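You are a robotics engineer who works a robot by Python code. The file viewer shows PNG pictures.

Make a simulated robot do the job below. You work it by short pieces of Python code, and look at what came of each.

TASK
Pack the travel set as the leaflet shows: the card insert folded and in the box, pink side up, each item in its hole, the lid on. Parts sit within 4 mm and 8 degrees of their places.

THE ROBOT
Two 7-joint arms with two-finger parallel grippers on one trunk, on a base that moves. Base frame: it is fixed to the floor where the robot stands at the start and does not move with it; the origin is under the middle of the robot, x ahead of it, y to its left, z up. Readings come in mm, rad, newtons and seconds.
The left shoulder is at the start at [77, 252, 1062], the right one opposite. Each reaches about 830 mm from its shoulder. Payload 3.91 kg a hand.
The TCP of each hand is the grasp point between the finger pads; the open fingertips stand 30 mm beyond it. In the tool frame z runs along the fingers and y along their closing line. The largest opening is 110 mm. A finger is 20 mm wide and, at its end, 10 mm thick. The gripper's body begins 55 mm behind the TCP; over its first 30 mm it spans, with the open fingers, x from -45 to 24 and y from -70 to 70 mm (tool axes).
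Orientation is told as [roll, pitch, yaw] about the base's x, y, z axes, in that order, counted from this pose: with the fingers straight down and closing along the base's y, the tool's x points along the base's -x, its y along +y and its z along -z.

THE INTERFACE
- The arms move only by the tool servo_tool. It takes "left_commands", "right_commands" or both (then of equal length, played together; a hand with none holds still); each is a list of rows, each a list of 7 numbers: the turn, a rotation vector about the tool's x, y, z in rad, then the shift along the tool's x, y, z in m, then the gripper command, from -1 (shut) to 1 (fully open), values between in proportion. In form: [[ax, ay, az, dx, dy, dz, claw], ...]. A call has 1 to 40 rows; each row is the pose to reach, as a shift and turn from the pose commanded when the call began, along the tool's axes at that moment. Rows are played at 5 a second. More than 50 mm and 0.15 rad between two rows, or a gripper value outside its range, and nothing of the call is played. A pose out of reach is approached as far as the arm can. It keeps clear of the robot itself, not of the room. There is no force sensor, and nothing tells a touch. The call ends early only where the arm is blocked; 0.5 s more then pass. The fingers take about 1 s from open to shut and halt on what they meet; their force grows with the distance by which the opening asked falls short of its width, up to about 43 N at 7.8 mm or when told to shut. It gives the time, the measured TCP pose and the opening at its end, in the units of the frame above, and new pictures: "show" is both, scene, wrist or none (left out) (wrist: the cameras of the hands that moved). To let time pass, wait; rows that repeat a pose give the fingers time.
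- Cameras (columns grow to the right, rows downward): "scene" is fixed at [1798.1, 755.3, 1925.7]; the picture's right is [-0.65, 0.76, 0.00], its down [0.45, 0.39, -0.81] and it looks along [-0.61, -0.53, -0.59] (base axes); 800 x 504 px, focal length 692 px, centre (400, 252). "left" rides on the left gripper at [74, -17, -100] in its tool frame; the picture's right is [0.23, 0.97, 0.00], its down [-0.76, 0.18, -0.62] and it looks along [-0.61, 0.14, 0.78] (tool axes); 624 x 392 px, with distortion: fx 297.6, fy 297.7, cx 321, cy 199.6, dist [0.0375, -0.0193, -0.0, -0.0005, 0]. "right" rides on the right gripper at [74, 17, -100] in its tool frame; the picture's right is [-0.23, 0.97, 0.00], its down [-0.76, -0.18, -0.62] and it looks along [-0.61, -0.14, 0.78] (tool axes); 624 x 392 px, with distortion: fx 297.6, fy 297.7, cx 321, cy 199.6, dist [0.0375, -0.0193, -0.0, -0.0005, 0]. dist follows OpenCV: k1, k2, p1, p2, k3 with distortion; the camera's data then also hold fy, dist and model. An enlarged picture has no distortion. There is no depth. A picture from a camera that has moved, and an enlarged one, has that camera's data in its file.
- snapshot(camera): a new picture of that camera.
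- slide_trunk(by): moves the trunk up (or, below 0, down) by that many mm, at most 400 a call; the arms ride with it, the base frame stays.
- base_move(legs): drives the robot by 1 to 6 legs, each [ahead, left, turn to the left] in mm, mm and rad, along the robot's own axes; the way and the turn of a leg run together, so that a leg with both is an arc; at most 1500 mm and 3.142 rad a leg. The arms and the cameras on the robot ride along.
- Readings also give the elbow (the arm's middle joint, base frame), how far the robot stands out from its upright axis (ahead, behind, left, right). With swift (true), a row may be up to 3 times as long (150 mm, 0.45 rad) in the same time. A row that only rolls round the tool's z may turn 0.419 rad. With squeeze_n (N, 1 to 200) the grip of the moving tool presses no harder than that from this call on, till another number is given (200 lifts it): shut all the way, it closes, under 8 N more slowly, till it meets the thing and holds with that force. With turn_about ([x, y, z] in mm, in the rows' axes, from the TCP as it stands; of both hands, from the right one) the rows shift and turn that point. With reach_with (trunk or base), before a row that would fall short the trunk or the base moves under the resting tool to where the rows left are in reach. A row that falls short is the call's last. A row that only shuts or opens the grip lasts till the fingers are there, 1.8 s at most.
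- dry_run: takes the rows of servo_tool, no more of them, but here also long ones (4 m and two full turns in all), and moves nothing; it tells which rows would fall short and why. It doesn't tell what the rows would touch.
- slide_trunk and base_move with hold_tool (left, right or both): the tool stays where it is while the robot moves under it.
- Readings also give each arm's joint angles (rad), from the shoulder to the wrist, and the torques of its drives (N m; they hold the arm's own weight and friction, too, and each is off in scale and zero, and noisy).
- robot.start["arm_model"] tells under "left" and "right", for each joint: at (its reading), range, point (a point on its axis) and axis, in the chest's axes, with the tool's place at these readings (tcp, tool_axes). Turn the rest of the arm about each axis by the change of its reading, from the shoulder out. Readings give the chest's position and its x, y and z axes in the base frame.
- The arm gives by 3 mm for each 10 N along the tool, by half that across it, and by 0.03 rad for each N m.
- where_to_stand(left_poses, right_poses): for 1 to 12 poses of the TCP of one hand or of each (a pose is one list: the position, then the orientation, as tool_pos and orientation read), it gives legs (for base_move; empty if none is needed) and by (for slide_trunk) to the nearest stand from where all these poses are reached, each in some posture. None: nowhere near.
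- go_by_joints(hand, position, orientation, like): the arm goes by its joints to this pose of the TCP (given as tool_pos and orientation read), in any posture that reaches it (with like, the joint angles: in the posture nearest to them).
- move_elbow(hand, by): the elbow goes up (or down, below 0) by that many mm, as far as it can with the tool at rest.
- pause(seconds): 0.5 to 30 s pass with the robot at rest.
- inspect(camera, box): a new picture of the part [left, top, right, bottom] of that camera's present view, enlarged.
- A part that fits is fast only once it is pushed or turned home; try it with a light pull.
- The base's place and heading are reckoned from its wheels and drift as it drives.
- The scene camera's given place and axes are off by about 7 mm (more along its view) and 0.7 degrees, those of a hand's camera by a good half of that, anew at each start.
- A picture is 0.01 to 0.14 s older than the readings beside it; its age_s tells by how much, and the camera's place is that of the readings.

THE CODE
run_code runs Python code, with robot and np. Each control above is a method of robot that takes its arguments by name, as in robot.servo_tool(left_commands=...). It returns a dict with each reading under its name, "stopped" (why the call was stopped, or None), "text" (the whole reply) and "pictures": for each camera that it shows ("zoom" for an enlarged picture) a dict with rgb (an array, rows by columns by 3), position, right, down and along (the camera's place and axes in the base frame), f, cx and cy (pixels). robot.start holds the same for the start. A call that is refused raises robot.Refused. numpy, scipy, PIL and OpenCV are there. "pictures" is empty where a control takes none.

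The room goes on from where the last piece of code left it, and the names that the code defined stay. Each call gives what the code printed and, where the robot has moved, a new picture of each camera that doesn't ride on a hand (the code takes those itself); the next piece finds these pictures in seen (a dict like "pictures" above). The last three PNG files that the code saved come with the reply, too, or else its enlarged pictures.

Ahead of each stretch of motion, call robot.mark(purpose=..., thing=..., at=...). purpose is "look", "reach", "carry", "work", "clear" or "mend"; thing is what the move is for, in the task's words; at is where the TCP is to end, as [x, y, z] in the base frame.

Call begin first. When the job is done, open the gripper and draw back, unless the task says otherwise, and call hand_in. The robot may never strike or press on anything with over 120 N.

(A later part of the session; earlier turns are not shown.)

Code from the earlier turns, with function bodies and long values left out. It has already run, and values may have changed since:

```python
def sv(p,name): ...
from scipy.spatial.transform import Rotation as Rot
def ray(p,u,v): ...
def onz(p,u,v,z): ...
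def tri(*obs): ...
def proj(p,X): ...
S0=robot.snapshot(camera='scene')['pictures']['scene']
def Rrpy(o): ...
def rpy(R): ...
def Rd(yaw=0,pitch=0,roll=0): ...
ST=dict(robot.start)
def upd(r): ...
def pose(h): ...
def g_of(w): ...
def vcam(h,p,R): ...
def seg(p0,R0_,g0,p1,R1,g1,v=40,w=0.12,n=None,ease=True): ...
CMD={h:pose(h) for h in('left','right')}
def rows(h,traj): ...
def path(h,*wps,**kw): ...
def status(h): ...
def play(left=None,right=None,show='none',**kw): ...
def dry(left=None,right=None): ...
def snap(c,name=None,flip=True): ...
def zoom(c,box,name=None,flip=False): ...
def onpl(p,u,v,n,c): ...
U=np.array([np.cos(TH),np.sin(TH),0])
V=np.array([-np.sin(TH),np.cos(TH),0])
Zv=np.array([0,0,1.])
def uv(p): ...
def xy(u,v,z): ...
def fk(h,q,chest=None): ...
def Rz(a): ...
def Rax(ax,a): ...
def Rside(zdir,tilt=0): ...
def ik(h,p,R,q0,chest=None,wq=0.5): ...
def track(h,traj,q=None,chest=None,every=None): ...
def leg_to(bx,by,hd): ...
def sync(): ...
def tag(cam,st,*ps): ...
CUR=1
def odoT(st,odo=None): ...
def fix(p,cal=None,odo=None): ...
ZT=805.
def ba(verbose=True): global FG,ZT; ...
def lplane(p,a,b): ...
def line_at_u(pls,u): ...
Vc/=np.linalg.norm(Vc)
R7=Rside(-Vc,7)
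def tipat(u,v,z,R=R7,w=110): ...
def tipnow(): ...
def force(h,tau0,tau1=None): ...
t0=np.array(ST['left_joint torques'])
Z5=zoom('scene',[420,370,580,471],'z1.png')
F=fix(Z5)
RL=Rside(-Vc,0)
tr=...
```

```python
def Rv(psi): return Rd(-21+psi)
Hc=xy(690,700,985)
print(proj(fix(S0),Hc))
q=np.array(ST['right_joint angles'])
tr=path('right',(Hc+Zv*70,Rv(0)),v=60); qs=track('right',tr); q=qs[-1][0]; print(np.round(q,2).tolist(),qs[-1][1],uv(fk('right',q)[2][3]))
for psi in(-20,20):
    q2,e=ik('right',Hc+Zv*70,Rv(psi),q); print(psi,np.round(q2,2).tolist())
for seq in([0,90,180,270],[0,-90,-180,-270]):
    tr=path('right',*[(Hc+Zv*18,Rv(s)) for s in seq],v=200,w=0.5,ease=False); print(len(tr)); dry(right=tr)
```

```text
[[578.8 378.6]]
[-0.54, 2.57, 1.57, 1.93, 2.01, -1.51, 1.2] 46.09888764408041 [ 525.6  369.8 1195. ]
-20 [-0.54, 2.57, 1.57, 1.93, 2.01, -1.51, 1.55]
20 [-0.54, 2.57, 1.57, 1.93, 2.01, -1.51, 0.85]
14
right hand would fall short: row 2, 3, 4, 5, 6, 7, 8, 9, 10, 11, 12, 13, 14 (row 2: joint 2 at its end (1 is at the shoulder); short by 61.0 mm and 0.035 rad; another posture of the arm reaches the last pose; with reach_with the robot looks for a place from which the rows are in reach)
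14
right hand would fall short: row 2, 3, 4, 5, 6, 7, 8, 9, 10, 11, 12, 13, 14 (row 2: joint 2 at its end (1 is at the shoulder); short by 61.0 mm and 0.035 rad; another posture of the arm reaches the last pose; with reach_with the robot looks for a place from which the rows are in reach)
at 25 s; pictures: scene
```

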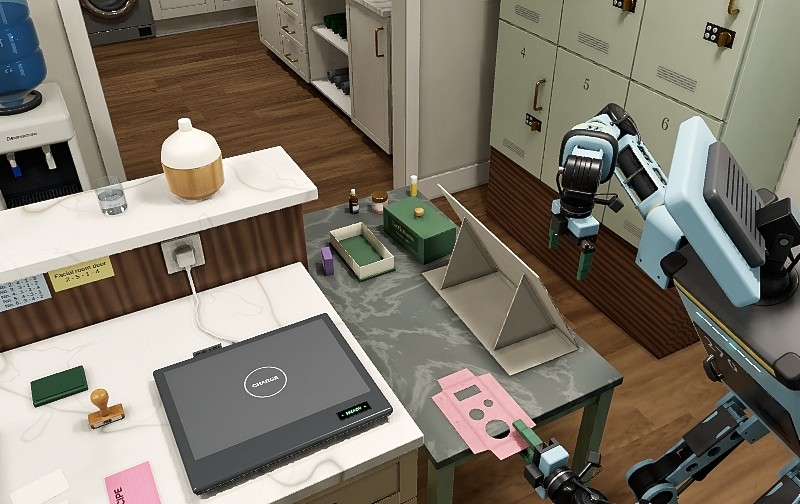

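```python
def leafdist(P):
    # distance of points (base frame) to the leaflet sheet
    P=np.array([uv(p) for p in np.atleast_2d(P)]); a=np.array([478,85,802.]); e1=np.array([0,1,0.]); e2=np.array([147,0,262.]); L=np.linalg.norm(e2); e2/=L
    s=np.clip((P-a)@e1,-10,422); t=np.clip((P-a)@e2,0,L); return np.linalg.norm(P-a-np.outer(s,e1)-np.outer(t,e2),axis=1)
def armclear(h,q,chest=None):
    p,R,pts=fk(h,q,chest); sh,el,wr=pts[1],pts[3],pts[5]; T=np.linspace(0,1,8)[:,None]
    c=min(leafdist(sh+(el-sh)*T).min()-65,leafdist(el+(wr-el)*T).min()-55,leafdist(wr+(p-R[:,2]*70-wr)*T).min()-50)
    hp=np.array([[x,y,z] for x in(-45,24) for y in(-70,70) for z in(-55,)]+[[0,y,30] for y in(-65,65)]+[[95,17 if h=='right' else -17,-100]])
    return round(float(min(c,leafdist(p+hp@R.T).min()-10)))
qr=np.array(ST['right_joint angles'])
for tgt in[(660,720,1100),(690,700,1060)]:
  for psi in(0,225):
    for j1 in(2.2,2.7):
        q,e=ik('right',xy(*tgt),Rv(psi),np.array([j1,0.8,1.0,1.8,1.2,-1.7,1.8-np.radians(psi)]))
        way=[qr+(q-qr)*t for t in np.linspace(0,1,9)]
        print(tgt,psi,np.round(q,2).tolist(),round(e,1),uv(fk('right',q)[2][3]),[armclear('right',w) for w in way])
        if psi==0: print('   ',[uv(fk('right',w)[0]).round().tolist() for w in way])
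```

```text
(660, 720, 1100) 0 [2.37, 0.27, -1.13, 1.75, 1.91, -2.01, 1.43] 0.0 [ 593.6  452.5 1150.9] [59, 47, 28, 2, -14, -9, 8, -8, 27]
    [[514.0, 450.0, 1057.0], [520.0, 421.0, 1054.0], [538.0, 411.0, 1042.0], [568.0, 425.0, 1032.0], [605.0, 462.0, 1032.0], [638.0, 518.0, 1044.0], [659.0, 586.0, 1065.0], [665.0, 657.0, 1085.0], [660.0, 720.0, 1100.0]]
(660, 720, 1100) 0 [2.37, 0.27, -1.13, 1.75, 1.91, -2.01, 1.43] 0.0 [ 593.6  452.5 1150.9] [59, 47, 28, 2, -14, -9, 8, -8, 27]
    [[514.0, 450.0, 1057.0], [520.0, 421.0, 1054.0], [538.0, 411.0, 1042.0], [568.0, 425.0, 1032.0], [605.0, 462.0, 1032.0], [638.0, 518.0, 1044.0], [659.0, 586.0, 1065.0], [665.0, 657.0, 1085.0], [660.0, 720.0, 1100.0]]
(660, 720, 1100) 225 [2.37, 0.27, -1.13, 1.75, 1.91, -2.01, -2.5] 0.0 [ 593.6  452.5 1150.9] [59, 46, 1, 0, -14, -9, 8, -8, 27]
(660, 720, 1100) 225 [2.37, 0.27, -1.13, 1.75, 1.91, -2.01, -2.5] 0.0 [ 593.6  452.5 1150.9] [59, 46, 1, 0, -14, -9, 8, -8, 27]
(690, 700, 1060) 0 [2.26, 0.31, -1.14, 1.75, 1.79, -2.01, 1.33] 0.0 [ 596.6  438.9 1114.3] [59, 44, 21, -9, -29, -27, -9, -18, -7]
    [[514.0, 450.0, 1057.0], [522.0, 418.0, 1050.0], [540.0, 405.0, 1034.0], [570.0, 416.0, 1017.0], [609.0, 450.0, 1009.0], [646.0, 504.0, 1013.0], [674.0, 569.0, 1027.0], [688.0, 638.0, 1044.0], [690.0, 700.0, 1060.0]]
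(690, 700, 1060) 0 [2.26, 0.31, -1.14, 1.75, 1.79, -2.01, 1.33] 0.0 [ 596.6  438.9 1114.3] [59, 44, 21, -9, -29, -27, -9, -18, -7]
    [[514.0, 450.0, 1057.0], [522.0, 418.0, 1050.0], [540.0, 405.0, 1034.0], [570.0, 416.0, 1017.0], [609.0, 450.0, 1009.0], [646.0, 504.0, 1013.0], [674.0, 569.0, 1027.0], [688.0, 638.0, 1044.0], [690.0, 700.0, 1060.0]]
(690, 700, 1060) 225 [2.26, 0.31, -1.14, 1.75, 1.79, -2.01, -2.59] 0.0 [ 596.6  438.9 1114.3] [59, 43, -5, -8, -29, -27, -9, -18, -7]
(690, 700, 1060) 225 [2.26, 0.31, -1.14, 1.75, 1.79, -2.01, -2.59] 0.0 [ 596.6  438.9 1114.3] [59, 43, -5, -8, -29, -27, -9, -18, -7]
at 25 s; pictures: none, as the robot has not moved
```

```python
for tgt in[(620,800,1080),(600,760,1080),(580,760,1060),(640,860,1080),(600,820,1100),(560,720,1080)]:
    for q0 in([2.37,0.27,-1.13,1.75,1.91,-2.0,1.43],[2.8,0.6,-1.6,1.9,1.91,-1.7,1.43],[2.95,0.9,-1.9,2.0,1.91,-1.6,1.43]):
        q,e=ik('right',xy(*tgt),Rv(0),np.array(q0))
        way=[qr+(q-qr)*t for t in np.linspace(0,1,9)]
        print(tgt,np.round(q,2).tolist(),round(e,1),uv(fk('right',q)[2][3]),[armclear('right',w) for w in way])
def chest_at(bu,bv,D,dz=0):
    Q=Rz(-21+D); return xy(bu,bv,0)+Q@np.array([62,0,1072.+dz]), Q@np.array([[0.8457,0,-0.5337],[0,1,0],[0.5337,0,0.8457]]).T
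print('box place')
for bp in[(260,130,-10),(290,100,0)]:
  ch=chest_at(*bp)
  for nm,t in dict(box=(770,-75,850),soap=(862,-55,850),jar=(605,-262,840),bottle=(675,-292,850),tube=(472,-289,850),lid=(585,-62,910)).items():
    o=[]
    for q0 in(qr,[2.0,0.6,-1.13,1.75,1.91,-1.5,1.43]):
        q,e=ik('right',xy(*t),Rv(0),np.array(q0),ch); o.append((np.round(q,2).tolist(),round(e),armclear('right',q,ch)))
    print(bp,nm,o)
```

```text
(620, 800, 1080) [2.39, 0.08, -1.17, 1.78, 1.92, -1.91, 1.63] 0.0 [ 609.1  513.  1156.9] [59, 44, 21, -5, -24, -2, -21, -29, 29]
(620, 800, 1080) [2.7, 0.16, -1.49, 1.78, 2.15, -1.61, 1.47] 0.0 [ 565.4  497.4 1242.5] [59, 46, 27, 2, -2, 17, 17, 49, 117]
(620, 800, 1080) [2.82, 0.16, -1.62, 1.78, 2.25, -1.5, 1.4] 0.0 [ 544.1  500.8 1272.2] [59, 47, 30, 2, 6, 29, 30, 79, 148]
(600, 760, 1080) [2.38, 0.2, -1.14, 1.92, 1.98, -1.92, 1.67] 0.0 [ 600.2  473.8 1154.2] [59, 48, 29, 9, -9, -8, -3, -16, 29]
(600, 760, 1080) [2.72, 0.29, -1.49, 1.92, 2.18, -1.6, 1.49] 0.0 [ 549.8  456.5 1244.1] [59, 49, 34, 15, -8, 14, 38, 60, 125]
(600, 760, 1080) [2.85, 0.29, -1.63, 1.92, 2.27, -1.49, 1.4] 0.0 [ 526.3  460.3 1275.2] [59, 50, 37, 14, -7, 21, 52, 91, 158]
(580, 760, 1060) [2.35, 0.21, -1.15, 2.02, 1.98, -1.88, 1.74] 0.0 [ 601.4  470.1 1146.1] [59, 47, 30, 15, -6, -6, -3, -19, 20]
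(580, 760, 1060) [2.71, 0.3, -1.5, 2.02, 2.17, -1.54, 1.55] 0.0 [ 550.2  452.9 1241.3] [59, 49, 34, 18, -7, 2, 39, 58, 123]
(580, 760, 1060) [2.84, 0.3, -1.63, 2.02, 2.25, -1.43, 1.47] 0.0 [ 526.1  457.  1273.7] [59, 50, 38, 16, -7, 16, 53, 90, 158]
(640, 860, 1080) [2.41, -0.09, -1.21, 1.56, 1.86, -1.9, 1.57] 0.0 [ 612.5  571.8 1162.8] [59, 39, 10, -11, -25, -21, -43, -33, 54]
(640, 860, 1080) [2.69, -0.03, -1.5, 1.56, 2.12, -1.62, 1.45] 0.0 [ 577.6  559.4 1238.2] [59, 42, 17, -4, -2, -1, -9, 41, 116]
(640, 860, 1080) [2.79, -0.03, -1.61, 1.56, 2.23, -1.53, 1.38] 0.0 [ 559.4  562.1 1264.7] [59, 43, 21, -4, 6, 8, 5, 69, 143]
(600, 820, 1100) [2.45, 0.03, -1.15, 1.75, 1.98, -1.91, 1.69] 0.0 [ 605.9  533.3 1175.7] [59, 45, 24, 0, -13, 10, -24, -18, 51]
(600, 820, 1100) [2.75, 0.11, -1.46, 1.75, 2.21, -1.62, 1.52] 0.0 [ 559.2  515.7 1257.7] [59, 47, 30, 6, -3, 33, 17, 62, 131]
(600, 820, 1100) [2.87, 0.12, -1.58, 1.75, 2.3, -1.52, 1.43] 0.0 [ 536.2  518.  1286. ] [59, 49, 34, 6, 8, 42, 33, 93, 160]
(560, 720, 1080) [2.39, 0.33, -1.1, 2.11, 2.09, -1.9, 1.74] 0.0 [ 583.3  433.5 1157.5] [59, 52, 41, 31, 18, 1, 14, 5, 37]
(560, 720, 1080) [2.76, 0.43, -1.47, 2.11, 2.24, -1.58, 1.53] 0.0 [ 523.2  414.3 1248.2] [59, 54, 45, 34, 15, 6, 51, 81, 142]
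(560, 720, 1080) [2.91, 0.44, -1.62, 2.11, 2.32, -1.47, 1.43] 0.0 [ 496.2  418.1 1279.9] [59, 54, 48, 31, 14, 11, 68, 113, 146]
box place
(260, 130, -10) box [([-1.06, 2.57, 1.57, 1.74, 1.52, -1.48, 0.99], 21, 160), ([2.02, 0.49, -1.49, 1.64, 1.48, -1.61, 0.98], 0, 155)]
(260, 130, -10) soap [([-1.06, 2.57, 1.57, 1.59, 1.5, -1.28, 0.85], 78, 204), ([2.07, 0.23, -1.52, 1.12, 1.5, -1.57, 0.72], 0, 190)]
(260, 130, -10) jar [([-0.18, 2.14, 0.46, 2.22, 1.7, -1.04, 0.77], 0, 261), ([1.83, 1.26, -1.34, 2.22, 1.46, -1.58, 0.78], 0, 261)]
(260, 130, -10) bottle [([-0.28, 2.25, 0.53, 1.93, 1.87, -1.03, 0.55], 0, 289), ([1.9, 1.13, -1.34, 1.93, 1.48, -1.62, 0.61], 0, 289)]
(260, 130, -10) tube [([-0.51, 1.41, 1.02, 2.51, 1.52, -1.61, 0.63], 13, 289), ([2.5, 1.72, -2.01, 2.51, 1.52, -1.58, 0.63], 13, 289)]
(260, 130, -10) lid [([-0.35, 2.57, 1.04, 2.35, 1.89, -1.11, 1.38], 0, 57), ([2.05, 0.67, -1.34, 2.35, 1.65, -1.74, 1.51], 0, 57)]
(290, 100, 0) box [([-0.52, 2.57, 0.88, 1.95, 1.84, -1.07, 1.16], 0, 155), ([1.97, 0.73, -1.43, 1.95, 1.47, -1.64, 1.21], 0, 155)]
(290, 100, 0) soap [([-1.05, 2.57, 1.57, 1.58, 1.53, -1.52, 1.0], 9, 203), ([2.03, 0.53, -1.48, 1.53, 1.48, -1.61, 0.99], 0, 202)]
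(290, 100, 0) jar [([0.46, 1.77, -0.12, 2.49, 1.51, -1.27, 0.93], 0, 253), ([1.78, 1.59, -1.35, 2.49, 1.47, -1.49, 0.91], 0, 253)]
(290, 100, 0) bottle [([0.09, 1.86, 0.26, 2.23, 1.64, -1.23, 0.75], 0, 253), ([1.82, 1.47, -1.31, 2.23, 1.51, -1.55, 0.75], 0, 253)]
(290, 100, 0) tube [([-1.15, 1.06, 1.53, 2.51, 1.68, -1.46, 0.41], 60, 253), ([2.88, 2.25, -2.14, 2.51, 1.57, -2.01, 0.44], 60, 253)]
(290, 100, 0) lid [([-0.49, 2.42, 1.22, 2.51, 1.86, -1.28, 1.67], 14, 52), ([2.74, 0.7, -2.01, 2.51, 1.88, -1.21, 1.65], 14, 52)]
at 25 s; pictures: none, as the robot has not moved
```

```python
robot.mark(purpose='reach',thing='card insert',at=xy(758,652.5,800).tolist())
r=play(left=path('left',(None,None,-1),n=1),squeeze_n=30)
robot.mark(purpose='carry',thing='card insert',at=xy(758,690,850).tolist())
r=play(left=path('left',(xy(758,690,850),RL),n=5))
Z=zoom('scene',[420,350,600,464],'z1.png'); L5=snap('left','l.png')
```

```text
left: [941.4 336.8 801.2] rpy [-90.    0.1 -22. ] w 1.1 err [-0.1 -0.7  1.4] [ 0.   0.1 -0.1]
left: [952.4 372.8 851.3] rpy [-89.9   0.1 -21.9] w 1.1 err [-2.5  0.3  1.3] [ 0.1  0.  -0. ]
at 28 s; pictures: scene, z1.png, l.png
```

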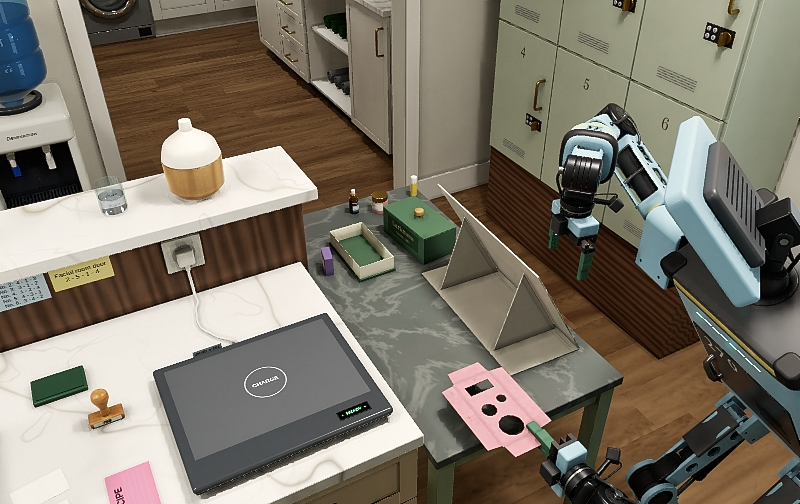

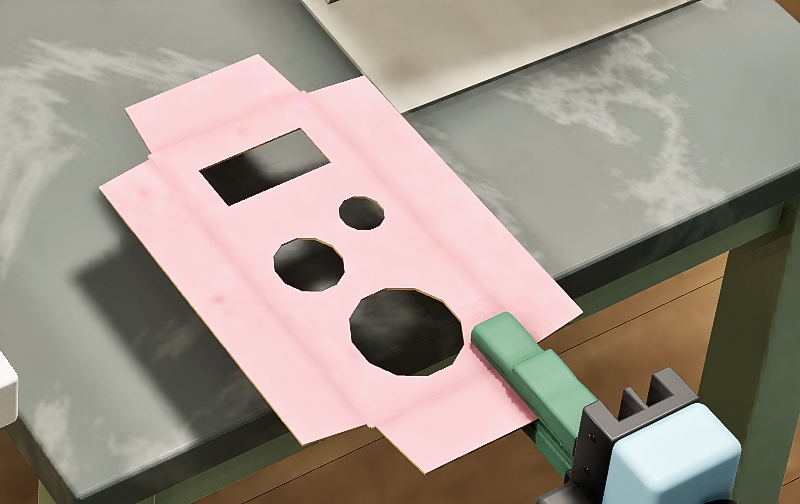

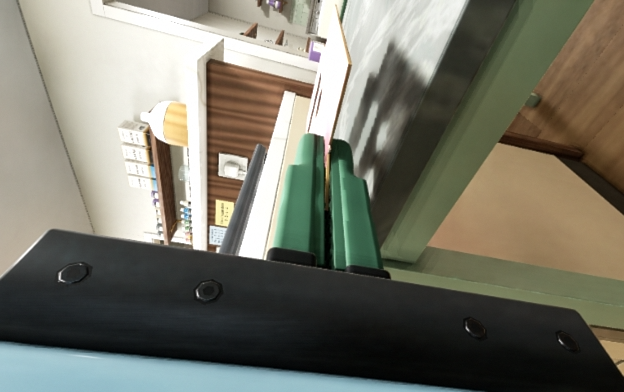

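```python
robot.mark(purpose='carry',thing='card insert',at=xy(758,690,990).tolist())
r=upd(robot.slide_trunk(by=140)); sync(); print(r['text'])
for h in('left','right'): print(uv(pose(h)[0]),uv(ST[h+'_elbow']))
```

```text
t: 29.8
left_tool_pos: [953.6, 372.0, 988.3]
left_orientation: [-1.573, -0.001, -0.383]
left_width: 1.1
left_joint angles: [0.894, 0.255, -0.714, 1.525, -1.271, 0.745, -2.8]
left_joint torques: [12.11, -0.1, 3.56, 8.7, 0.42, -0.5, 0.09]
left_elbow: [907.7, 832.4, 943.6]
right_tool_pos: [640.6, 235.3, 1196.7]
right_orientation: [0.001, -0.002, -0.547]
right_width: 109.9
right_joint angles: [0.314, 2.162, 0.375, 2.231, 2.244, -1.457, 0.74]
right_joint torques: [7.63, 9.51, 5.82, -3.78, 0.13, -0.08, 0.08]
right_elbow: [333.4, 198.7, 1400.0]
trunk travel left (down, up): [-464.0, 50.0]
robot x, y, heading: [545.1, 682.6, -0.545]
stands out: [547.0, 280.0, 393.0, 603.0]
chest position: [563.7, 670.9, 1212.0]
chest axes: [[0.81, -0.4917, -0.3196], [0.519, 0.8548, 0.0001], [0.2732, -0.166, 0.9475]]
[756.9 689.  988.3] [ 549.1 1102.4  943.6]
[ 513.7  449.2 1196.7] [ 240.  305. 1400.]
at 30 s; pictures: scene
```

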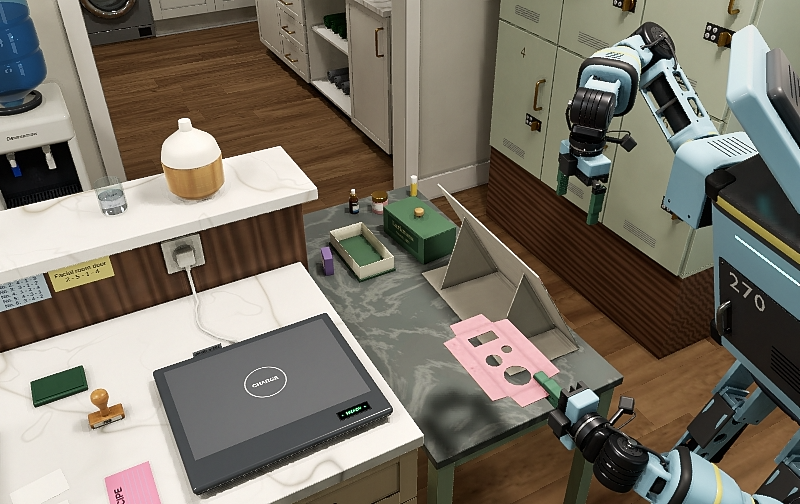

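```python
qr=np.array(ST['right_joint angles'])
PSI=200
Hc=xy(715,720,1020); Aax=Rz(PSI-180)@V; Bax=Rz(PSI-180)@U
# card frame: x across (B), y along (toward big hole), z up
C0p=xy(786.3,547.0,801.2); C0R=np.c_[np.cross(Vc,Zv),Vc,Zv]; Lp=xy(758,652.5,801.2)
CinL=(RL.T@(C0p-Lp),RL.T@C0R); print(CinL[0])
CR=np.c_[Bax,Aax,Zv]; RLh=CR@CinL[1].T; Lh=Hc-RLh@CinL[0]; print(uv(Lh))
dry(left=path('left',(Lh,RLh)))
Gc=Hc-7.5*Aax
for q0 in([2.1,0.3,-1.3,1.75,1.7,-1.8,-2.0],[2.4,0.5,-1.6,1.9,1.91,-1.6,-2.0]):
    q,e=ik('right',Gc+Zv*130,Rv(PSI),np.array(q0))
    way=[qr+(q-qr)*t for t in np.linspace(0,1,9)]
    print(np.round(q,2).tolist(),round(e,1),uv(fk('right',q)[2][3]),[armclear('right',w) for w in way]); print('   ',[uv(fk('right',w)[0]).round().tolist() for w in way])
    q2,e=ik('right',Gc+Zv*15,Rv(PSI),q); print(np.round(q2,2).tolist(),e,uv(fk('right',q2)[2][3]),armclear('right',q2),'j7 end',q2[6]+1.5*np.pi)
ql=track('left',path('left',(Lh,RLh),(Lh+60*Aax+28*Bax,RLh)))[-1]; print(np.round(ql[0],2).tolist(),ql[1],uv(fk('left',ql[0])[2][3]))
print(proj(fix(S0),Hc))
```

```text
[-29.9   0.  105.1]
[ 651.   808.5 1020. ]
every row is in reach
[2.03, 0.28, -1.34, 1.57, 1.7, -1.83, -2.35] 0.0 [ 567.2  456.7 1256.1] [131, 120, 73, 22, 48, 20, 31, 94, 136]
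    [[514.0, 450.0, 1195.0], [519.0, 401.0, 1189.0], [534.0, 378.0, 1165.0], [567.0, 387.0, 1135.0], [612.0, 427.0, 1114.0], [657.0, 492.0, 1109.0], [691.0, 570.0, 1117.0], [710.0, 648.0, 1133.0], [718.0, 713.0, 1150.0]]
[1.85, 0.32, -1.46, 1.65, 1.54, -1.67, -2.34] 0.000472103014539299 [ 566.5  445.3 1195.1] 79 j7 end 2.3760874356083743
[2.24, 0.3, -1.63, 1.57, 1.9, -1.62, -2.4] 0.0 [ 550.5  454.5 1315.4] [131, 118, 68, 25, 61, 29, 63, 123, 183]
    [[514.0, 450.0, 1195.0], [519.0, 404.0, 1189.0], [537.0, 387.0, 1165.0], [574.0, 404.0, 1139.0], [620.0, 453.0, 1124.0], [662.0, 524.0, 1123.0], [690.0, 602.0, 1131.0], [705.0, 670.0, 1140.0], [718.0, 713.0, 1150.0]]
[2.08, 0.31, -1.74, 1.65, 1.73, -1.44, -2.35] 0.0005311729803747913 [ 563.1  447.9 1259.5] 132 j7 end 2.3609718386288208
[0.26, 0.74, -0.36, 2.34, -1.68, 0.41, -2.31] 0.0022351152430896983 [ 398.7 1283.8  951.2]
[[578.3 377. ]]
at 30 s; pictures: scene
```

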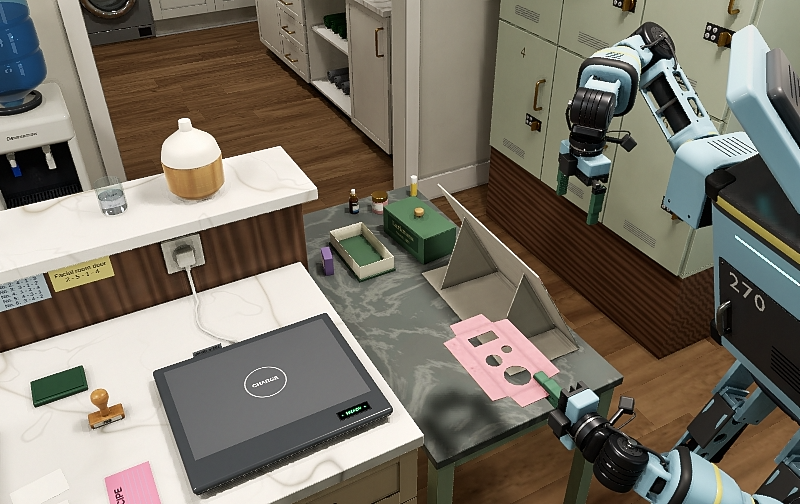

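```python
q,e=ik('right',xy(700,710,1205),Rv(PSI),np.array([2.35,0.4,-1.55,1.7,1.91,-1.7,-2.3]))
way=[qr+(q-qr)*t for t in np.linspace(0,1,9)]
print(np.round(q,2).tolist(),round(e,1),uv(fk('right',q)[2][3]),[armclear('right',w) for w in way])
robot.mark(purpose='carry',thing='card insert',at=Lh.tolist())
r=play(left=path('left',(Lh,RLh)))
robot.mark(purpose='reach',thing='card insert',at=(Gc+Zv*15).tolist())
try:
    r=upd(robot.go_by_joints(hand='right',position=xy(700,710,1205).tolist(),orientation=rpy(Rv(PSI)).tolist(),like=q.tolist())); CMD['right']=pose('right'); print(r['text'])
except robot.Refused as ex: print('refused',ex)
R3=snap('right','r.png')
```

```text
[2.31, 0.31, -1.54, 1.56, 1.96, -1.72, -2.38] 0.0 [ 540.5  452.2 1336.6] [131, 123, 79, 44, 72, 54, 72, 130, 195]
left: [ 895.8  521.1 1022.4] rpy [-89.7   0.1  -1.1] w 1.1 err [-1.7 -0.4  2.4] [ 0.3  0.1 -0.1]
refused it found no way there; nothing moved
at 31 s; pictures: scene, r.png
```

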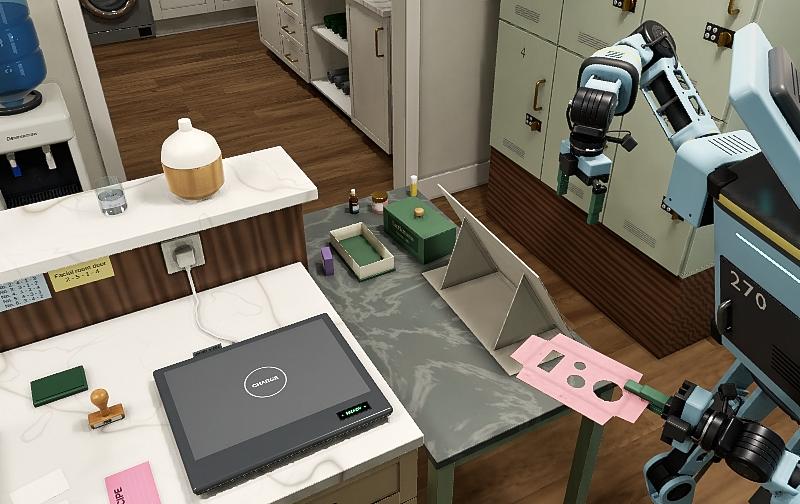

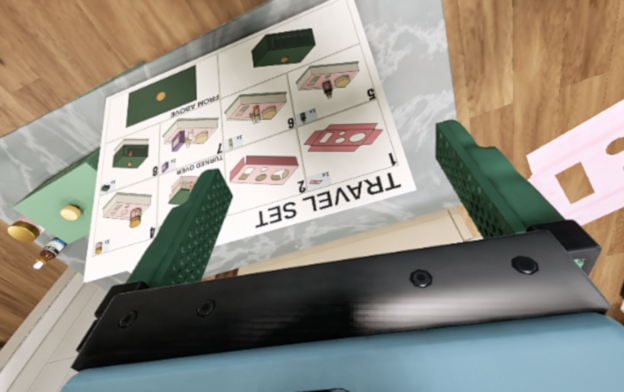

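```python
qr=np.array(ST['right_joint angles']); p0=pose('right')[0]; res=[]
for tgt in[(700,710,1175),(700,710,1160),(660,700,1180),(620,680,1190),(640,740,1180),(580,640,1190),(600,700,1170)]:
    for j1,j3 in[(2.3,-1.5),(2.6,-1.8),(2.9,-2.1),(2.0,-1.1)]:
        q,e=ik('right',xy(*tgt),Rv(PSI),np.array([j1,0.4,j3,1.7,2.0,-1.6,-2.3]))
        way=[qr+(q-qr)*t for t in np.linspace(0,1,21)]; P=np.array([fk('right',w)[0] for w in way])
        d=xy(*tgt)-p0; s=np.clip((P-p0)@d/(d@d),0,1); dev=np.linalg.norm(P-p0-np.outer(s,d),axis=1).max()
        sink=min(tgt[2],p0[2])-P[:,2].min(); cl=min(armclear('right',w) for w in way)
        res.append((tgt,q)); print(len(res)-1,tgt,np.round(q,2).tolist(),round(e,1),'elb',uv(fk('right',q)[2][3]),'dev',round(dev),'sink',round(sink),'clear',cl)
```

```text
0 (700, 710, 1175) [2.27, 0.32, -1.59, 1.61, 1.93, -1.66, -2.37] 0.0 elb [ 541.8  447.5 1328.1] dev 95 sink 38 clear 35
1 (700, 710, 1175) [2.41, 0.31, -1.78, 1.61, 2.06, -1.52, -2.43] 0.0 elb [ 526.3  454.8 1365.8] dev 85 sink 31 clear 39
2 (700, 710, 1175) [2.54, 0.27, -1.95, 1.61, 2.19, -1.41, -2.5] 0.0 elb [ 510.9  468.3 1397.9] dev 76 sink 25 clear 40
3 (700, 710, 1175) [2.09, 0.31, -1.36, 1.61, 1.78, -1.83, -2.32] 0.0 elb [ 558.1  449.1 1280.7] dev 106 sink 48 clear 25
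4 (700, 710, 1160) [2.25, 0.33, -1.61, 1.63, 1.91, -1.63, -2.36] 0.0 elb [ 543.6  445.4 1321.3] dev 96 sink 30 clear 30
5 (700, 710, 1160) [2.39, 0.31, -1.79, 1.63, 2.04, -1.49, -2.42] 0.0 elb [ 528.9  453.2 1359.8] dev 86 sink 22 clear 35
6 (700, 710, 1160) [2.52, 0.27, -1.96, 1.63, 2.17, -1.38, -2.49] 0.0 elb [ 514.3  467.1 1392.5] dev 76 sink 15 clear 35
7 (700, 710, 1160) [2.07, 0.32, -1.38, 1.63, 1.76, -1.81, -2.31] 0.0 elb [ 558.8  446.5 1272.7] dev 107 sink 41 clear 21
8 (660, 700, 1180) [2.29, 0.4, -1.57, 1.78, 1.97, -1.65, -2.28] 0.0 elb [ 527.1  423.7 1333.9] dev 76 sink 33 clear 41
9 (660, 700, 1180) [2.46, 0.39, -1.77, 1.78, 2.09, -1.5, -2.35] 0.0 elb [ 507.9  431.4 1375.6] dev 67 sink 26 clear 46
10 (660, 700, 1180) [2.6, 0.35, -1.94, 1.78, 2.21, -1.38, -2.43] 0.0 elb [ 489.3  446.1 1410.9] dev 59 sink 20 clear 49
11 (660, 700, 1180) [2.1, 0.38, -1.33, 1.78, 1.83, -1.84, -2.21] 0.0 elb [ 547.2  426.5 1281.7] dev 86 sink 44 clear 34
12 (620, 680, 1190) [2.33, 0.5, -1.54, 1.93, 2.02, -1.66, -2.21] 0.0 elb [ 506.   395.9 1339.8] dev 57 sink 33 clear 53
13 (620, 680, 1190) [2.51, 0.49, -1.75, 1.93, 2.13, -1.51, -2.3] 0.0 elb [ 482.9  403.4 1384.2] dev 50 sink 26 clear 56
14 (620, 680, 1190) [2.68, 0.45, -1.94, 1.93, 2.24, -1.37, -2.39] 0.0 elb [ 460.6  419.  1421.9] dev 44 sink 21 clear 61
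15 (620, 680, 1190) [2.11, 0.47, -1.28, 1.93, 1.91, -1.85, -2.13] 0.0 elb [ 530.9  400.1 1285. ] dev 66 sink 42 clear 44
16 (640, 740, 1180) [2.31, 0.32, -1.56, 1.8, 2.0, -1.62, -2.17] 0.0 elb [ 536.6  450.4 1342.6] dev 74 sink 28 clear 43
17 (640, 740, 1180) [2.47, 0.31, -1.74, 1.8, 2.12, -1.47, -2.25] 0.0 elb [ 515.9  457.7 1384.3] dev 65 sink 19 clear 50
18 (640, 740, 1180) [2.61, 0.27, -1.9, 1.8, 2.24, -1.35, -2.34] 0.0 elb [ 495.   471.9 1419.2] dev 58 sink 12 clear 53
19 (640, 740, 1180) [2.12, 0.29, -1.34, 1.8, 1.86, -1.81, -2.1] 0.0 elb [ 557.6  453.4 1289.9] dev 84 sink 40 clear 35
20 (580, 640, 1190) [2.35, 0.66, -1.51, 2.1, 2.06, -1.67, -2.19] 0.0 elb [ 472.4  354.2 1334.6] dev 41 sink 29 clear 62
21 (580, 640, 1190) [2.56, 0.65, -1.76, 2.1, 2.15, -1.51, -2.29] 0.0 elb [ 446.3  361.7 1380.8] dev 37 sink 24 clear 67
22 (580, 640, 1190) [2.75, 0.61, -1.97, 2.1, 2.24, -1.38, -2.39] 0.0 elb [ 421.7  378.2 1421. ] dev 33 sink 20 clear 68
23 (580, 640, 1190) [2.1, 0.62, -1.23, 2.1, 1.97, -1.87, -2.1] 0.0 elb [ 501.3  359.2 1278.6] dev 47 sink 37 clear 56
24 (600, 700, 1170) [2.32, 0.47, -1.55, 2.01, 2.01, -1.6, -2.12] 0.0 elb [ 513.2  404.6 1337.8] dev 55 sink 17 clear 48
25 (600, 700, 1170) [2.51, 0.46, -1.75, 2.01, 2.11, -1.44, -2.2] 0.0 elb [ 489.7  412.7 1384.3] dev 47 sink 9 clear 53
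26 (600, 700, 1170) [2.67, 0.42, -1.94, 2.01, 2.23, -1.3, -2.3] 0.0 elb [ 466.6  428.9 1423.3] dev 40 sink 2 clear 59
27 (600, 700, 1170) [2.09, 0.44, -1.31, 2.01, 1.9, -1.8, -2.04] 0.0 elb [ 537.4  408.4 1280.1] dev 64 sink 29 clear 38
at 31 s; pictures: none, as the robot has not moved
```

```python
tgt,q=res[9]
try:
    r=upd(robot.go_by_joints(hand='right',position=xy(*tgt).tolist(),orientation=rpy(Rv(PSI)).tolist(),like=q.tolist())); CMD['right']=pose('right'); print(r['text'])
except robot.Refused as ex: print('refused',ex)
R3=snap('right','r.png')
```

```text
refused it found no way there; nothing moved
at 31 s; pictures: scene, r.png
```

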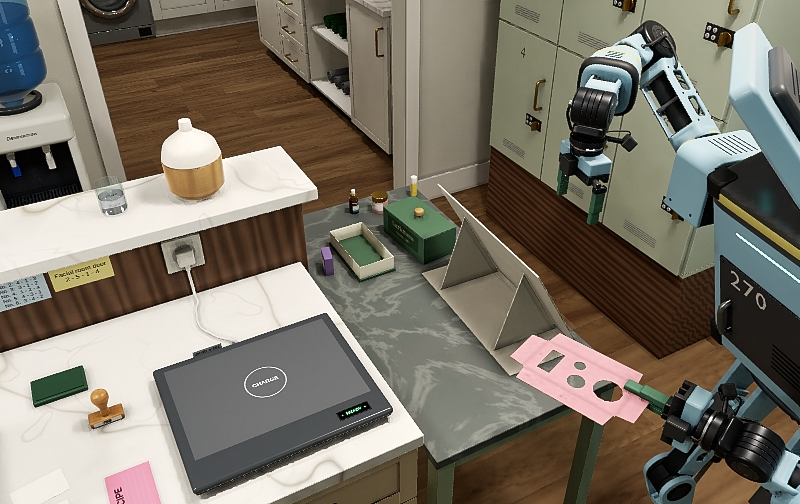

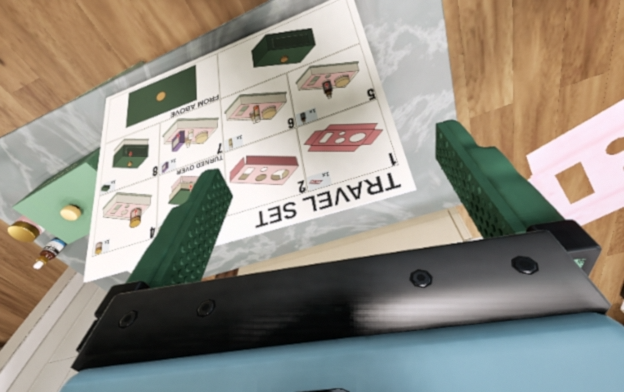

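```python
done=False
for tgt,psi in[((620,680,1200),200),((580,640,1210),200),((660,700,1190),120),((620,680,1200),90),((660,700,1190),0),((580,640,1210),0),((560,600,1220),0)]:
    for j1,j3 in[(2.6,-1.8),(2.9,-2.1),(2.3,-1.5)]:
        q,e=ik('right',xy(*tgt),Rv(psi),np.array([j1,0.4,j3,1.7,2.0,-1.6,1.2-np.radians(psi)]))
        way=[qr+(q-qr)*t for t in np.linspace(0,1,21)]; cl=min(armclear('right',w) for w in way)
        tilt=max(np.degrees(np.arccos(-fk('right',w)[1][2,2])) for w in way)
        if cl<40: continue
        try:
            r=upd(robot.go_by_joints(hand='right',position=xy(*tgt).tolist(),orientation=rpy(Rv(psi)).tolist(),like=q.tolist())); CMD['right']=pose('right'); print(tgt,psi,r['text']); done=True; break
        except robot.Refused as ex: print(tgt,psi,j1,cl,round(tilt),'refused',ex)
    if done: break
R3=snap('right','r.png')
```

```text
code38:7: RuntimeWarning: invalid value encountered in arccos
  tilt=max(np.degrees(np.arccos(-fk('right',w)[1][2,2])) for w in way)
Traceback (most recent call last):
  File "code38", line 11, in <module>
    except robot.Refused as ex: print(tgt,psi,j1,cl,round(tilt),'refused',ex)
                                                    ~~~~~^^^^^^
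ValueError: cannot convert float NaN to integer
at 31 s; pictures: scene
```

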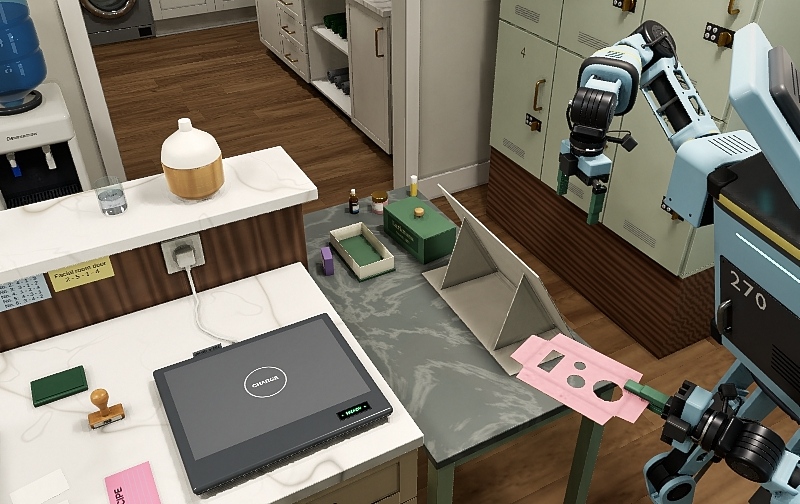

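```python
done=False
for tgt,psi in[((620,680,1200),200),((580,640,1210),200),((660,700,1190),120),((620,680,1200),90),((660,700,1190),0),((580,640,1210),0),((560,600,1220),0)]:
    for j1,j3 in[(2.6,-1.8),(2.9,-2.1),(2.3,-1.5)]:
        q,e=ik('right',xy(*tgt),Rv(psi),np.array([j1,0.4,j3,1.7,2.0,-1.6,1.2-np.radians(psi)]))
        way=[qr+(q-qr)*t for t in np.linspace(0,1,21)]; cl=min(armclear('right',w) for w in way)
        tilt=max(np.degrees(np.arccos(min(1,-fk('right',w)[1][2,2]))) for w in way)
        if cl<40: continue
        try:
            r=upd(robot.go_by_joints(hand='right',position=xy(*tgt).tolist(),orientation=rpy(Rv(psi)).tolist(),like=q.tolist())); CMD['right']=pose('right'); print(tgt,psi,r['text']); done=True; break
        except robot.Refused as ex: print(tgt,psi,j1,cl,round(tilt),'refused',ex)
    if done: break
R3=snap('right','r.png')
```

```text
(620, 680, 1200) 200 2.6 60 41 refused it found no way there; nothing moved
(620, 680, 1200) 200 2.9 63 45 refused it found no way there; nothing moved
(620, 680, 1200) 200 2.3 57 37 refused it found no way there; nothing moved
(580, 640, 1210) 200 2.6 73 38 refused it found no way there; nothing moved
(580, 640, 1210) 200 2.9 75 41 refused it found no way there; nothing moved
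(580, 640, 1210) 200 2.3 70 34 refused it found no way there; nothing moved
(620, 680, 1200) 90 2.6 41 41 refused it found no way there; nothing moved
(620, 680, 1200) 90 2.9 46 45 refused it found no way there; nothing moved
(580, 640, 1210) 0 2.6 79 38 refused it found no way there; nothing moved
(580, 640, 1210) 0 2.9 80 41 refused it found no way there; nothing moved
(580, 640, 1210) 0 2.3 80 34 refused it found no way there; nothing moved
(560, 600, 1220) 0 2.6 95 34 refused it found no way there; nothing moved
(560, 600, 1220) 0 2.9 92 38 refused it found no way there; nothing moved
(560, 600, 1220) 0 2.3 99 31 refused it found no way there; nothing moved
at 31 s; pictures: scene, r.png
```

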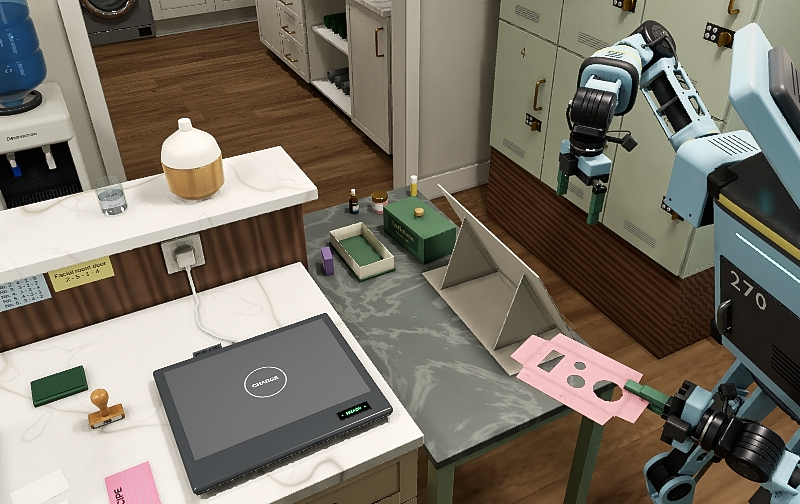

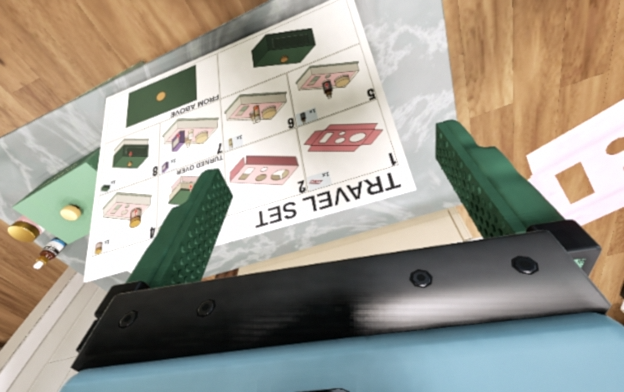

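```python
for wps in([(xy(700,710,1160),Rv(0))],[(xy(620,600,1160),Rv(0))],[(xy(450,250,1170),Rv(0)),(xy(560,250,1150),Rv(0)),(xy(700,710,1160),Rv(0))],[(xy(400,200,1120),Rv(0)),(xy(500,300,1150),Rv(0)),(xy(700,710,1160),Rv(0))]):
    tr=path('right',*wps,v=45,ease=False); print(len(tr),[uv(w[0]).tolist() for w in wps]); dry(right=tr)
tgt=(580,640,1210); q,e=ik('right',xy(*tgt),Rv(0),np.array([2.6,0.4,-1.8,1.7,2.0,-1.6,1.2]))
for t in np.linspace(0,1,11):
    w=qr+(q-qr)*t; p,R,pts=fk('right',w); print(np.round(w,2).tolist(),uv(p),uv(R[:,2]*100),'wrist',uv(pts[5]),'elbow',uv(pts[3]))
```

```text
8 [[700.0, 710.0, 1160.0]]
right hand would fall short: row 6, 7, 8 (row 6: joint 2 at its end (1 is at the shoulder); short by 10.0 mm and 0.017 rad; another posture of the arm reaches the last pose; with reach_with the robot looks for a place from which the rows are in reach)
5 [[620.0, 600.0, 1160.0]]
every row is in reach
19 [[450.0, 249.99999999999997, 1170.0], [560.0, 249.99999999999997, 1150.0], [700.0, 710.0, 1160.0]]
right hand would fall short: row 18, 19 (row 18: joint 2 at its end (1 is at the shoulder); short by 43.0 mm and 0.0 rad; another posture of the arm reaches the last pose; with reach_with the robot looks for a place from which the rows are in reach)
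22 [[400.0, 200.0, 1120.0], [500.00000000000006, 300.0, 1150.0], [700.0, 710.0, 1160.0]]
every row is in reach
[0.3, 2.16, 0.37, 2.23, 2.24, -1.45, 0.74] [ 514.3  450.  1194.7] [   0.2    0.1 -100. ] wrist [ 514.   449.8 1384.7] elbow [ 241.3  306.3 1402.9]
[0.53, 2.01, 0.16, 2.22, 2.23, -1.46, 0.79] [ 505.   424.6 1195.1] [  8.4  14.  -98.7] wrist [ 489.1  398.1 1382.5] elbow [ 203.4  283.8 1358. ]
[0.76, 1.86, -0.05, 2.2, 2.23, -1.47, 0.83] [ 504.1  416.1 1187.5] [ 15.   28.5 -94.7] wrist [ 475.6  362.1 1367.3] elbow [ 188.7  265.6 1306.1]
[0.99, 1.71, -0.26, 2.18, 2.22, -1.48, 0.88] [ 513.3  424.4 1178.4] [ 18.4  41.9 -88.9] wrist [ 478.5  344.8 1347.3] elbow [ 198.3  252.3 1256.5]
[1.21, 1.56, -0.47, 2.17, 2.22, -1.49, 0.92] [ 530.1  447.8 1173.7] [ 17.4  52.7 -83.2] wrist [ 497.1  347.8 1331.8] elbow [ 229.1  244.8 1218.2]
[1.44, 1.41, -0.68, 2.15, 2.21, -1.5, 0.97] [ 548.9  482.9 1175.7] [ 12.4  59.1 -79.7] wrist [ 525.3  370.7 1327.1] elbow [ 275.1  244.  1198. ]
[1.67, 1.25, -0.89, 2.13, 2.21, -1.51, 1.01] [ 564.3  525.  1183.3] [  5.2  59.9 -79.9] wrist [ 554.4  411.4 1335.1] elbow [ 327.8  250.8 1200. ]
[1.9, 1.1, -1.1, 2.12, 2.2, -1.52, 1.05] [ 573.3  568.  1192.6] [ -1.6  54.  -84.1] wrist [ 576.4  465.4 1352.4] elbow [ 378.3  266.1 1224.4]
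[2.13, 0.95, -1.31, 2.1, 2.2, -1.53, 1.1] [ 576.6  605.3 1200.2] [ -5.5  41.5 -90.8] wrist [ 587.   526.5 1372.7] elbow [ 418.2  290.2 1268. ]
[2.36, 0.8, -1.52, 2.08, 2.19, -1.54, 1.14] [ 577.6  630.8 1204.9] [ -4.9  22.9 -97.2] wrist [ 586.9  587.3 1389.6] elbow [ 440.8  323.1 1324.9]
[2.59, 0.65, -1.73, 2.07, 2.18, -1.56, 1.19] [ 580.  640. 1210.] [   0.   -0. -100.] wrist [ 580.   640.  1399.9] elbow [ 442.6  363.9 1387.3]
at 31 s; pictures: scene
```

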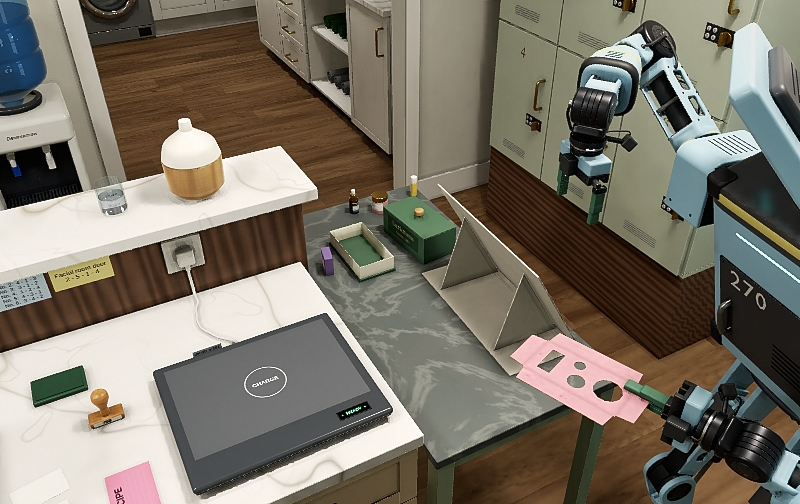

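```python
def jway(h,q0,q1,n,g0,g1,lift=0):
    p0,R0_,_=fk(h,q0); pc,Rc=CMD[h]; out=[]
    for t in np.linspace(0,1,n+1)[1:]:
        p,R,_=fk(h,q0+(q1-q0)*t); R=Rot.from_matrix(R).as_matrix()
        out.append((p+(pc-p0)*(1-t)+Zv*lift*np.sin(np.pi*t),R,g0+(g1-g0)*t))
    return out
def steps(h,tr):
    P=[CMD[h]]+[(t[0],t[1]) for t in tr]
    return max(np.linalg.norm(a[0]-b[0]) for a,b in zip(P,P[1:])),max(Rot.from_matrix(a[1].T@b[1]).magnitude() for a,b in zip(P,P[1:]))
hover=Gc+Zv*125
cands={}
for nm,tgt,psi,j1,j3 in[('a',(660,700,1180),200,2.5,-1.75),('b',(620,660,1190),200,2.3,-1.5),('c',(620,660,1190),150,2.7,-1.9)]:
    q,e=ik('right',xy(*tgt),Rv(psi),np.array([j1,0.4,j3,1.7,2.0,-1.6,1.2-np.radians(psi)]))
    tr=jway('right',qr,q,28,1,g_of(91),lift=25); tr+=seg(*tr[-1],hover,Rv(PSI),g_of(91),w=0.14,ease=False); cands[nm]=tr
    print(nm,len(tr),steps('right',tr),min(t[0][2] for t in tr)); dry(right=tr[:40])
```

```text
a 30 (np.float64(34.30198661563384), 0.16226151694979468) 1145.0
right hand would fall short: row 24, 25, 26, 27, 28, 29, 30 (row 24: joint 2 at its end (1 is at the shoulder); short by 10.0 mm and 3.386 rad; another posture of the arm reaches the last pose; with reach_with the robot looks for a place from which the rows are in reach)
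b 31 (np.float64(39.9274894736716), 0.16125991471992251) 1145.0
right hand would fall short: row 25, 26, 27, 28, 29, 30, 31 (row 25: joint 2, 7 at its end (1 is at the shoulder); short by 4.0 mm and 1.012 rad; another posture of the arm reaches the last pose; with reach_with the robot looks for a place from which the rows are in reach)
c 35 (np.float64(18.961477184885258), 0.13067768141603447) 1145.0
right hand would fall short: row 28, 29, 30, 31, 32, 33, 34, 35 (row 28: joint 2 at its end (1 is at the shoulder); short by 2.0 mm and 0.07 rad; another posture of the arm reaches the last pose; with reach_with the robot looks for a place from which the rows are in reach)
at 31 s; pictures: scene
```

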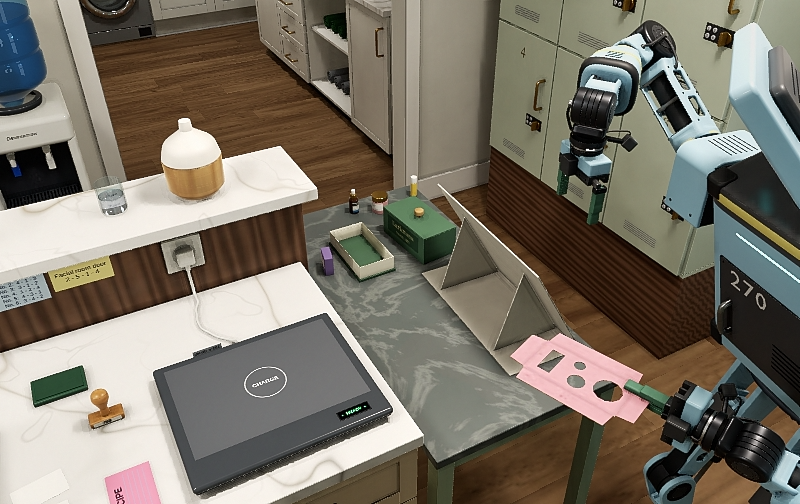

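```python
def rows(h,traj):
    p,R=CMD[h]; out=[]; prev=np.zeros(3)
    for pi,Ri,g in traj:
        rv=Rot.from_matrix(R.T@Ri).as_rotvec(); a=np.linalg.norm(rv)
        if a>1e-6: rv=min([rv+rv/a*2*np.pi*k for k in(-1,0,1)],key=lambda c:np.linalg.norm(c-prev))
        prev=rv; out.append(list(map(float,np.r_[rv,R.T@(pi-p)/1000,np.clip(g,-1,1)])))
    return out
def dryok(**T):
    r=robot.dry_run(**{h+'_commands':rows(h,t) for h,t in T.items()}); return 'every row' in r['text'],r['text']
out=[]
for u in(400,450,500):
    for v in(200,260,320,380):
        for z in(1100,1160):
            tr=path('right',(xy(u,v,z),Rv(0)),(xy(540,v+90,1170),Rv(0)),(xy(680,690,1170),Rv(0)),(hover,Rv(0)),v=45,ease=False)
            ok,t=dryok(right=tr)
            if ok: out.append((len(tr),u,v,z))
print(sorted(out))
```

```text
[(16, 400, 380, 1160), (16, 450, 320, 1160), (17, 400, 320, 1160), (17, 400, 380, 1100), (19, 400, 320, 1100)]
at 31 s; pictures: scene
```

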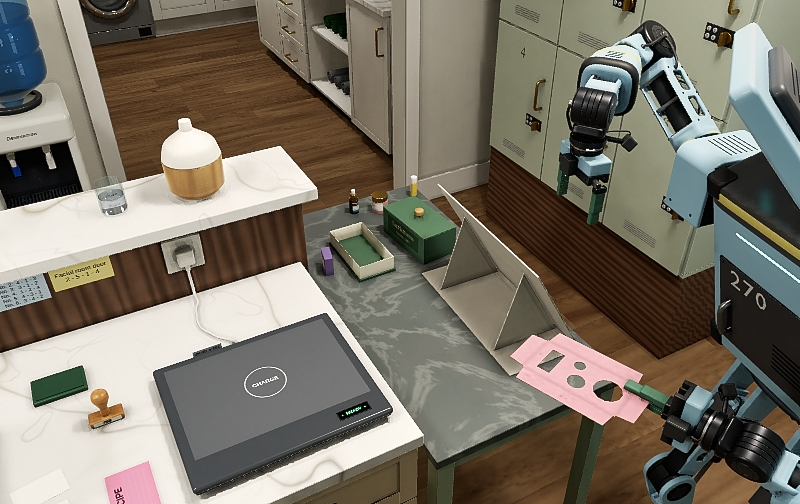

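```python
from scipy.interpolate import PchipInterpolator, CubicSpline
def curve(P,n,ease=0.4):
    P=np.array(P,float); s=np.r_[0,np.cumsum(np.linalg.norm(np.diff(P,axis=0),axis=1))]; cs=CubicSpline(s,P,bc_type='natural')
    t=np.linspace(0,1,n+1)[1:]; t=(1-ease)*t+ease*(3*t*t-2*t**3); return cs(t*s[-1])
psi0=np.degrees(rpy(CMD['right'][1])[2])+21
for via in[(405,375,1165),(400,360,1160),(420,340,1160),(395,380,1155)]:
    n=27; P=curve([CMD['right'][0],xy(*via),xy(540,470,1172),xy(670,660,1172),hover],n)
    tr=[(P[i],Rv(psi0+(PSI-psi0)*(i+1)/n),1+(g_of(91)-1)*(i+1)/n) for i in range(n)]
    ok,t=dryok(right=tr); print(via,steps('right',tr),t)
    if ok: break
if ok:
    r=play(right=tr); print(ST['right_joint angles'],uv(ST['right_elbow']),armclear('right',np.array(ST['right_joint angles'])))
    R3=snap('right','r.png')
```

```text
(405, 375, 1165) (np.float64(36.864841189180126), 0.1359854817019274) every row is in reach
right: [ 924.9  409.6 1142.7] rpy [  0.1  -0.5 179.1] w 91.0 err [-0.5  1.2 -2.3] [-0.1  0.5  0.1]
[2.059, 0.283, -1.419, 1.569, 1.738, -1.775, -2.358] [ 566.3  458.  1263.4] 147
at 38 s; pictures: scene, r.png
```

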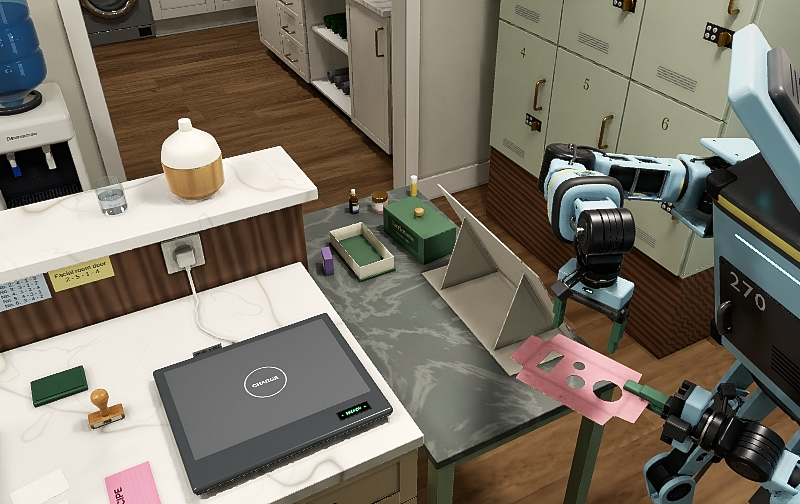

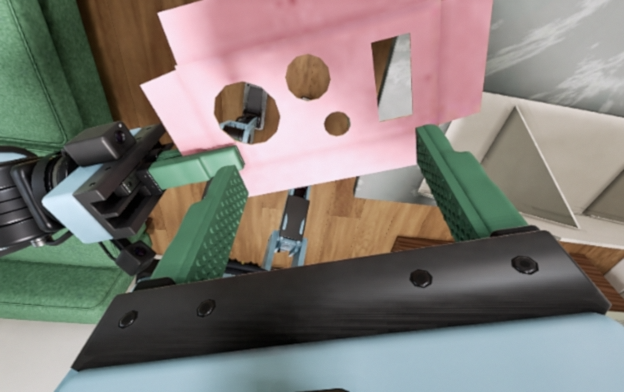

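```python
_snap,_zoom=snap,zoom
def _tg(p,c):
    p['cam']=c; p['st']=-1 if c=='scene' else CUR
    if c!='scene': p['tool']=pose(c)
    return p
def snap(c,name=None): return _tg(_snap(c,name),c)
def zoom(c,box,name=None,flip=False): return _tg(_zoom(c,box,name,flip),c)
_tg(R3,'right')
print('sofa',[uv(onz(fix(R3),110,130,z)) for z in(0,200,400)],[uv(onz(fix(R3),70,10,z)) for z in(0,200,400)], uv(ST['left_elbow']))
ZA=zoom('right',[130,0,322,120],'z1.png'); ZB=zoom('right',[310,15,502,135],'z2.png'); ZC=zoom('scene',[500,325,660,426],'z3.png')
```

```text
sofa [array([  89.3, 1569.6,    0. ]), array([ 203.3, 1435. ,  200. ]), array([ 317.3, 1300.5,  400. ])] [array([ 544.7, 1568.6,    0. ]), array([ 585.6, 1434.1,  200. ]), array([ 626.5, 1299.7,  400. ])] [ 427.3 1229.5  922.4]
at 38 s; pictures: z1.png, z2.png, z3.png
```

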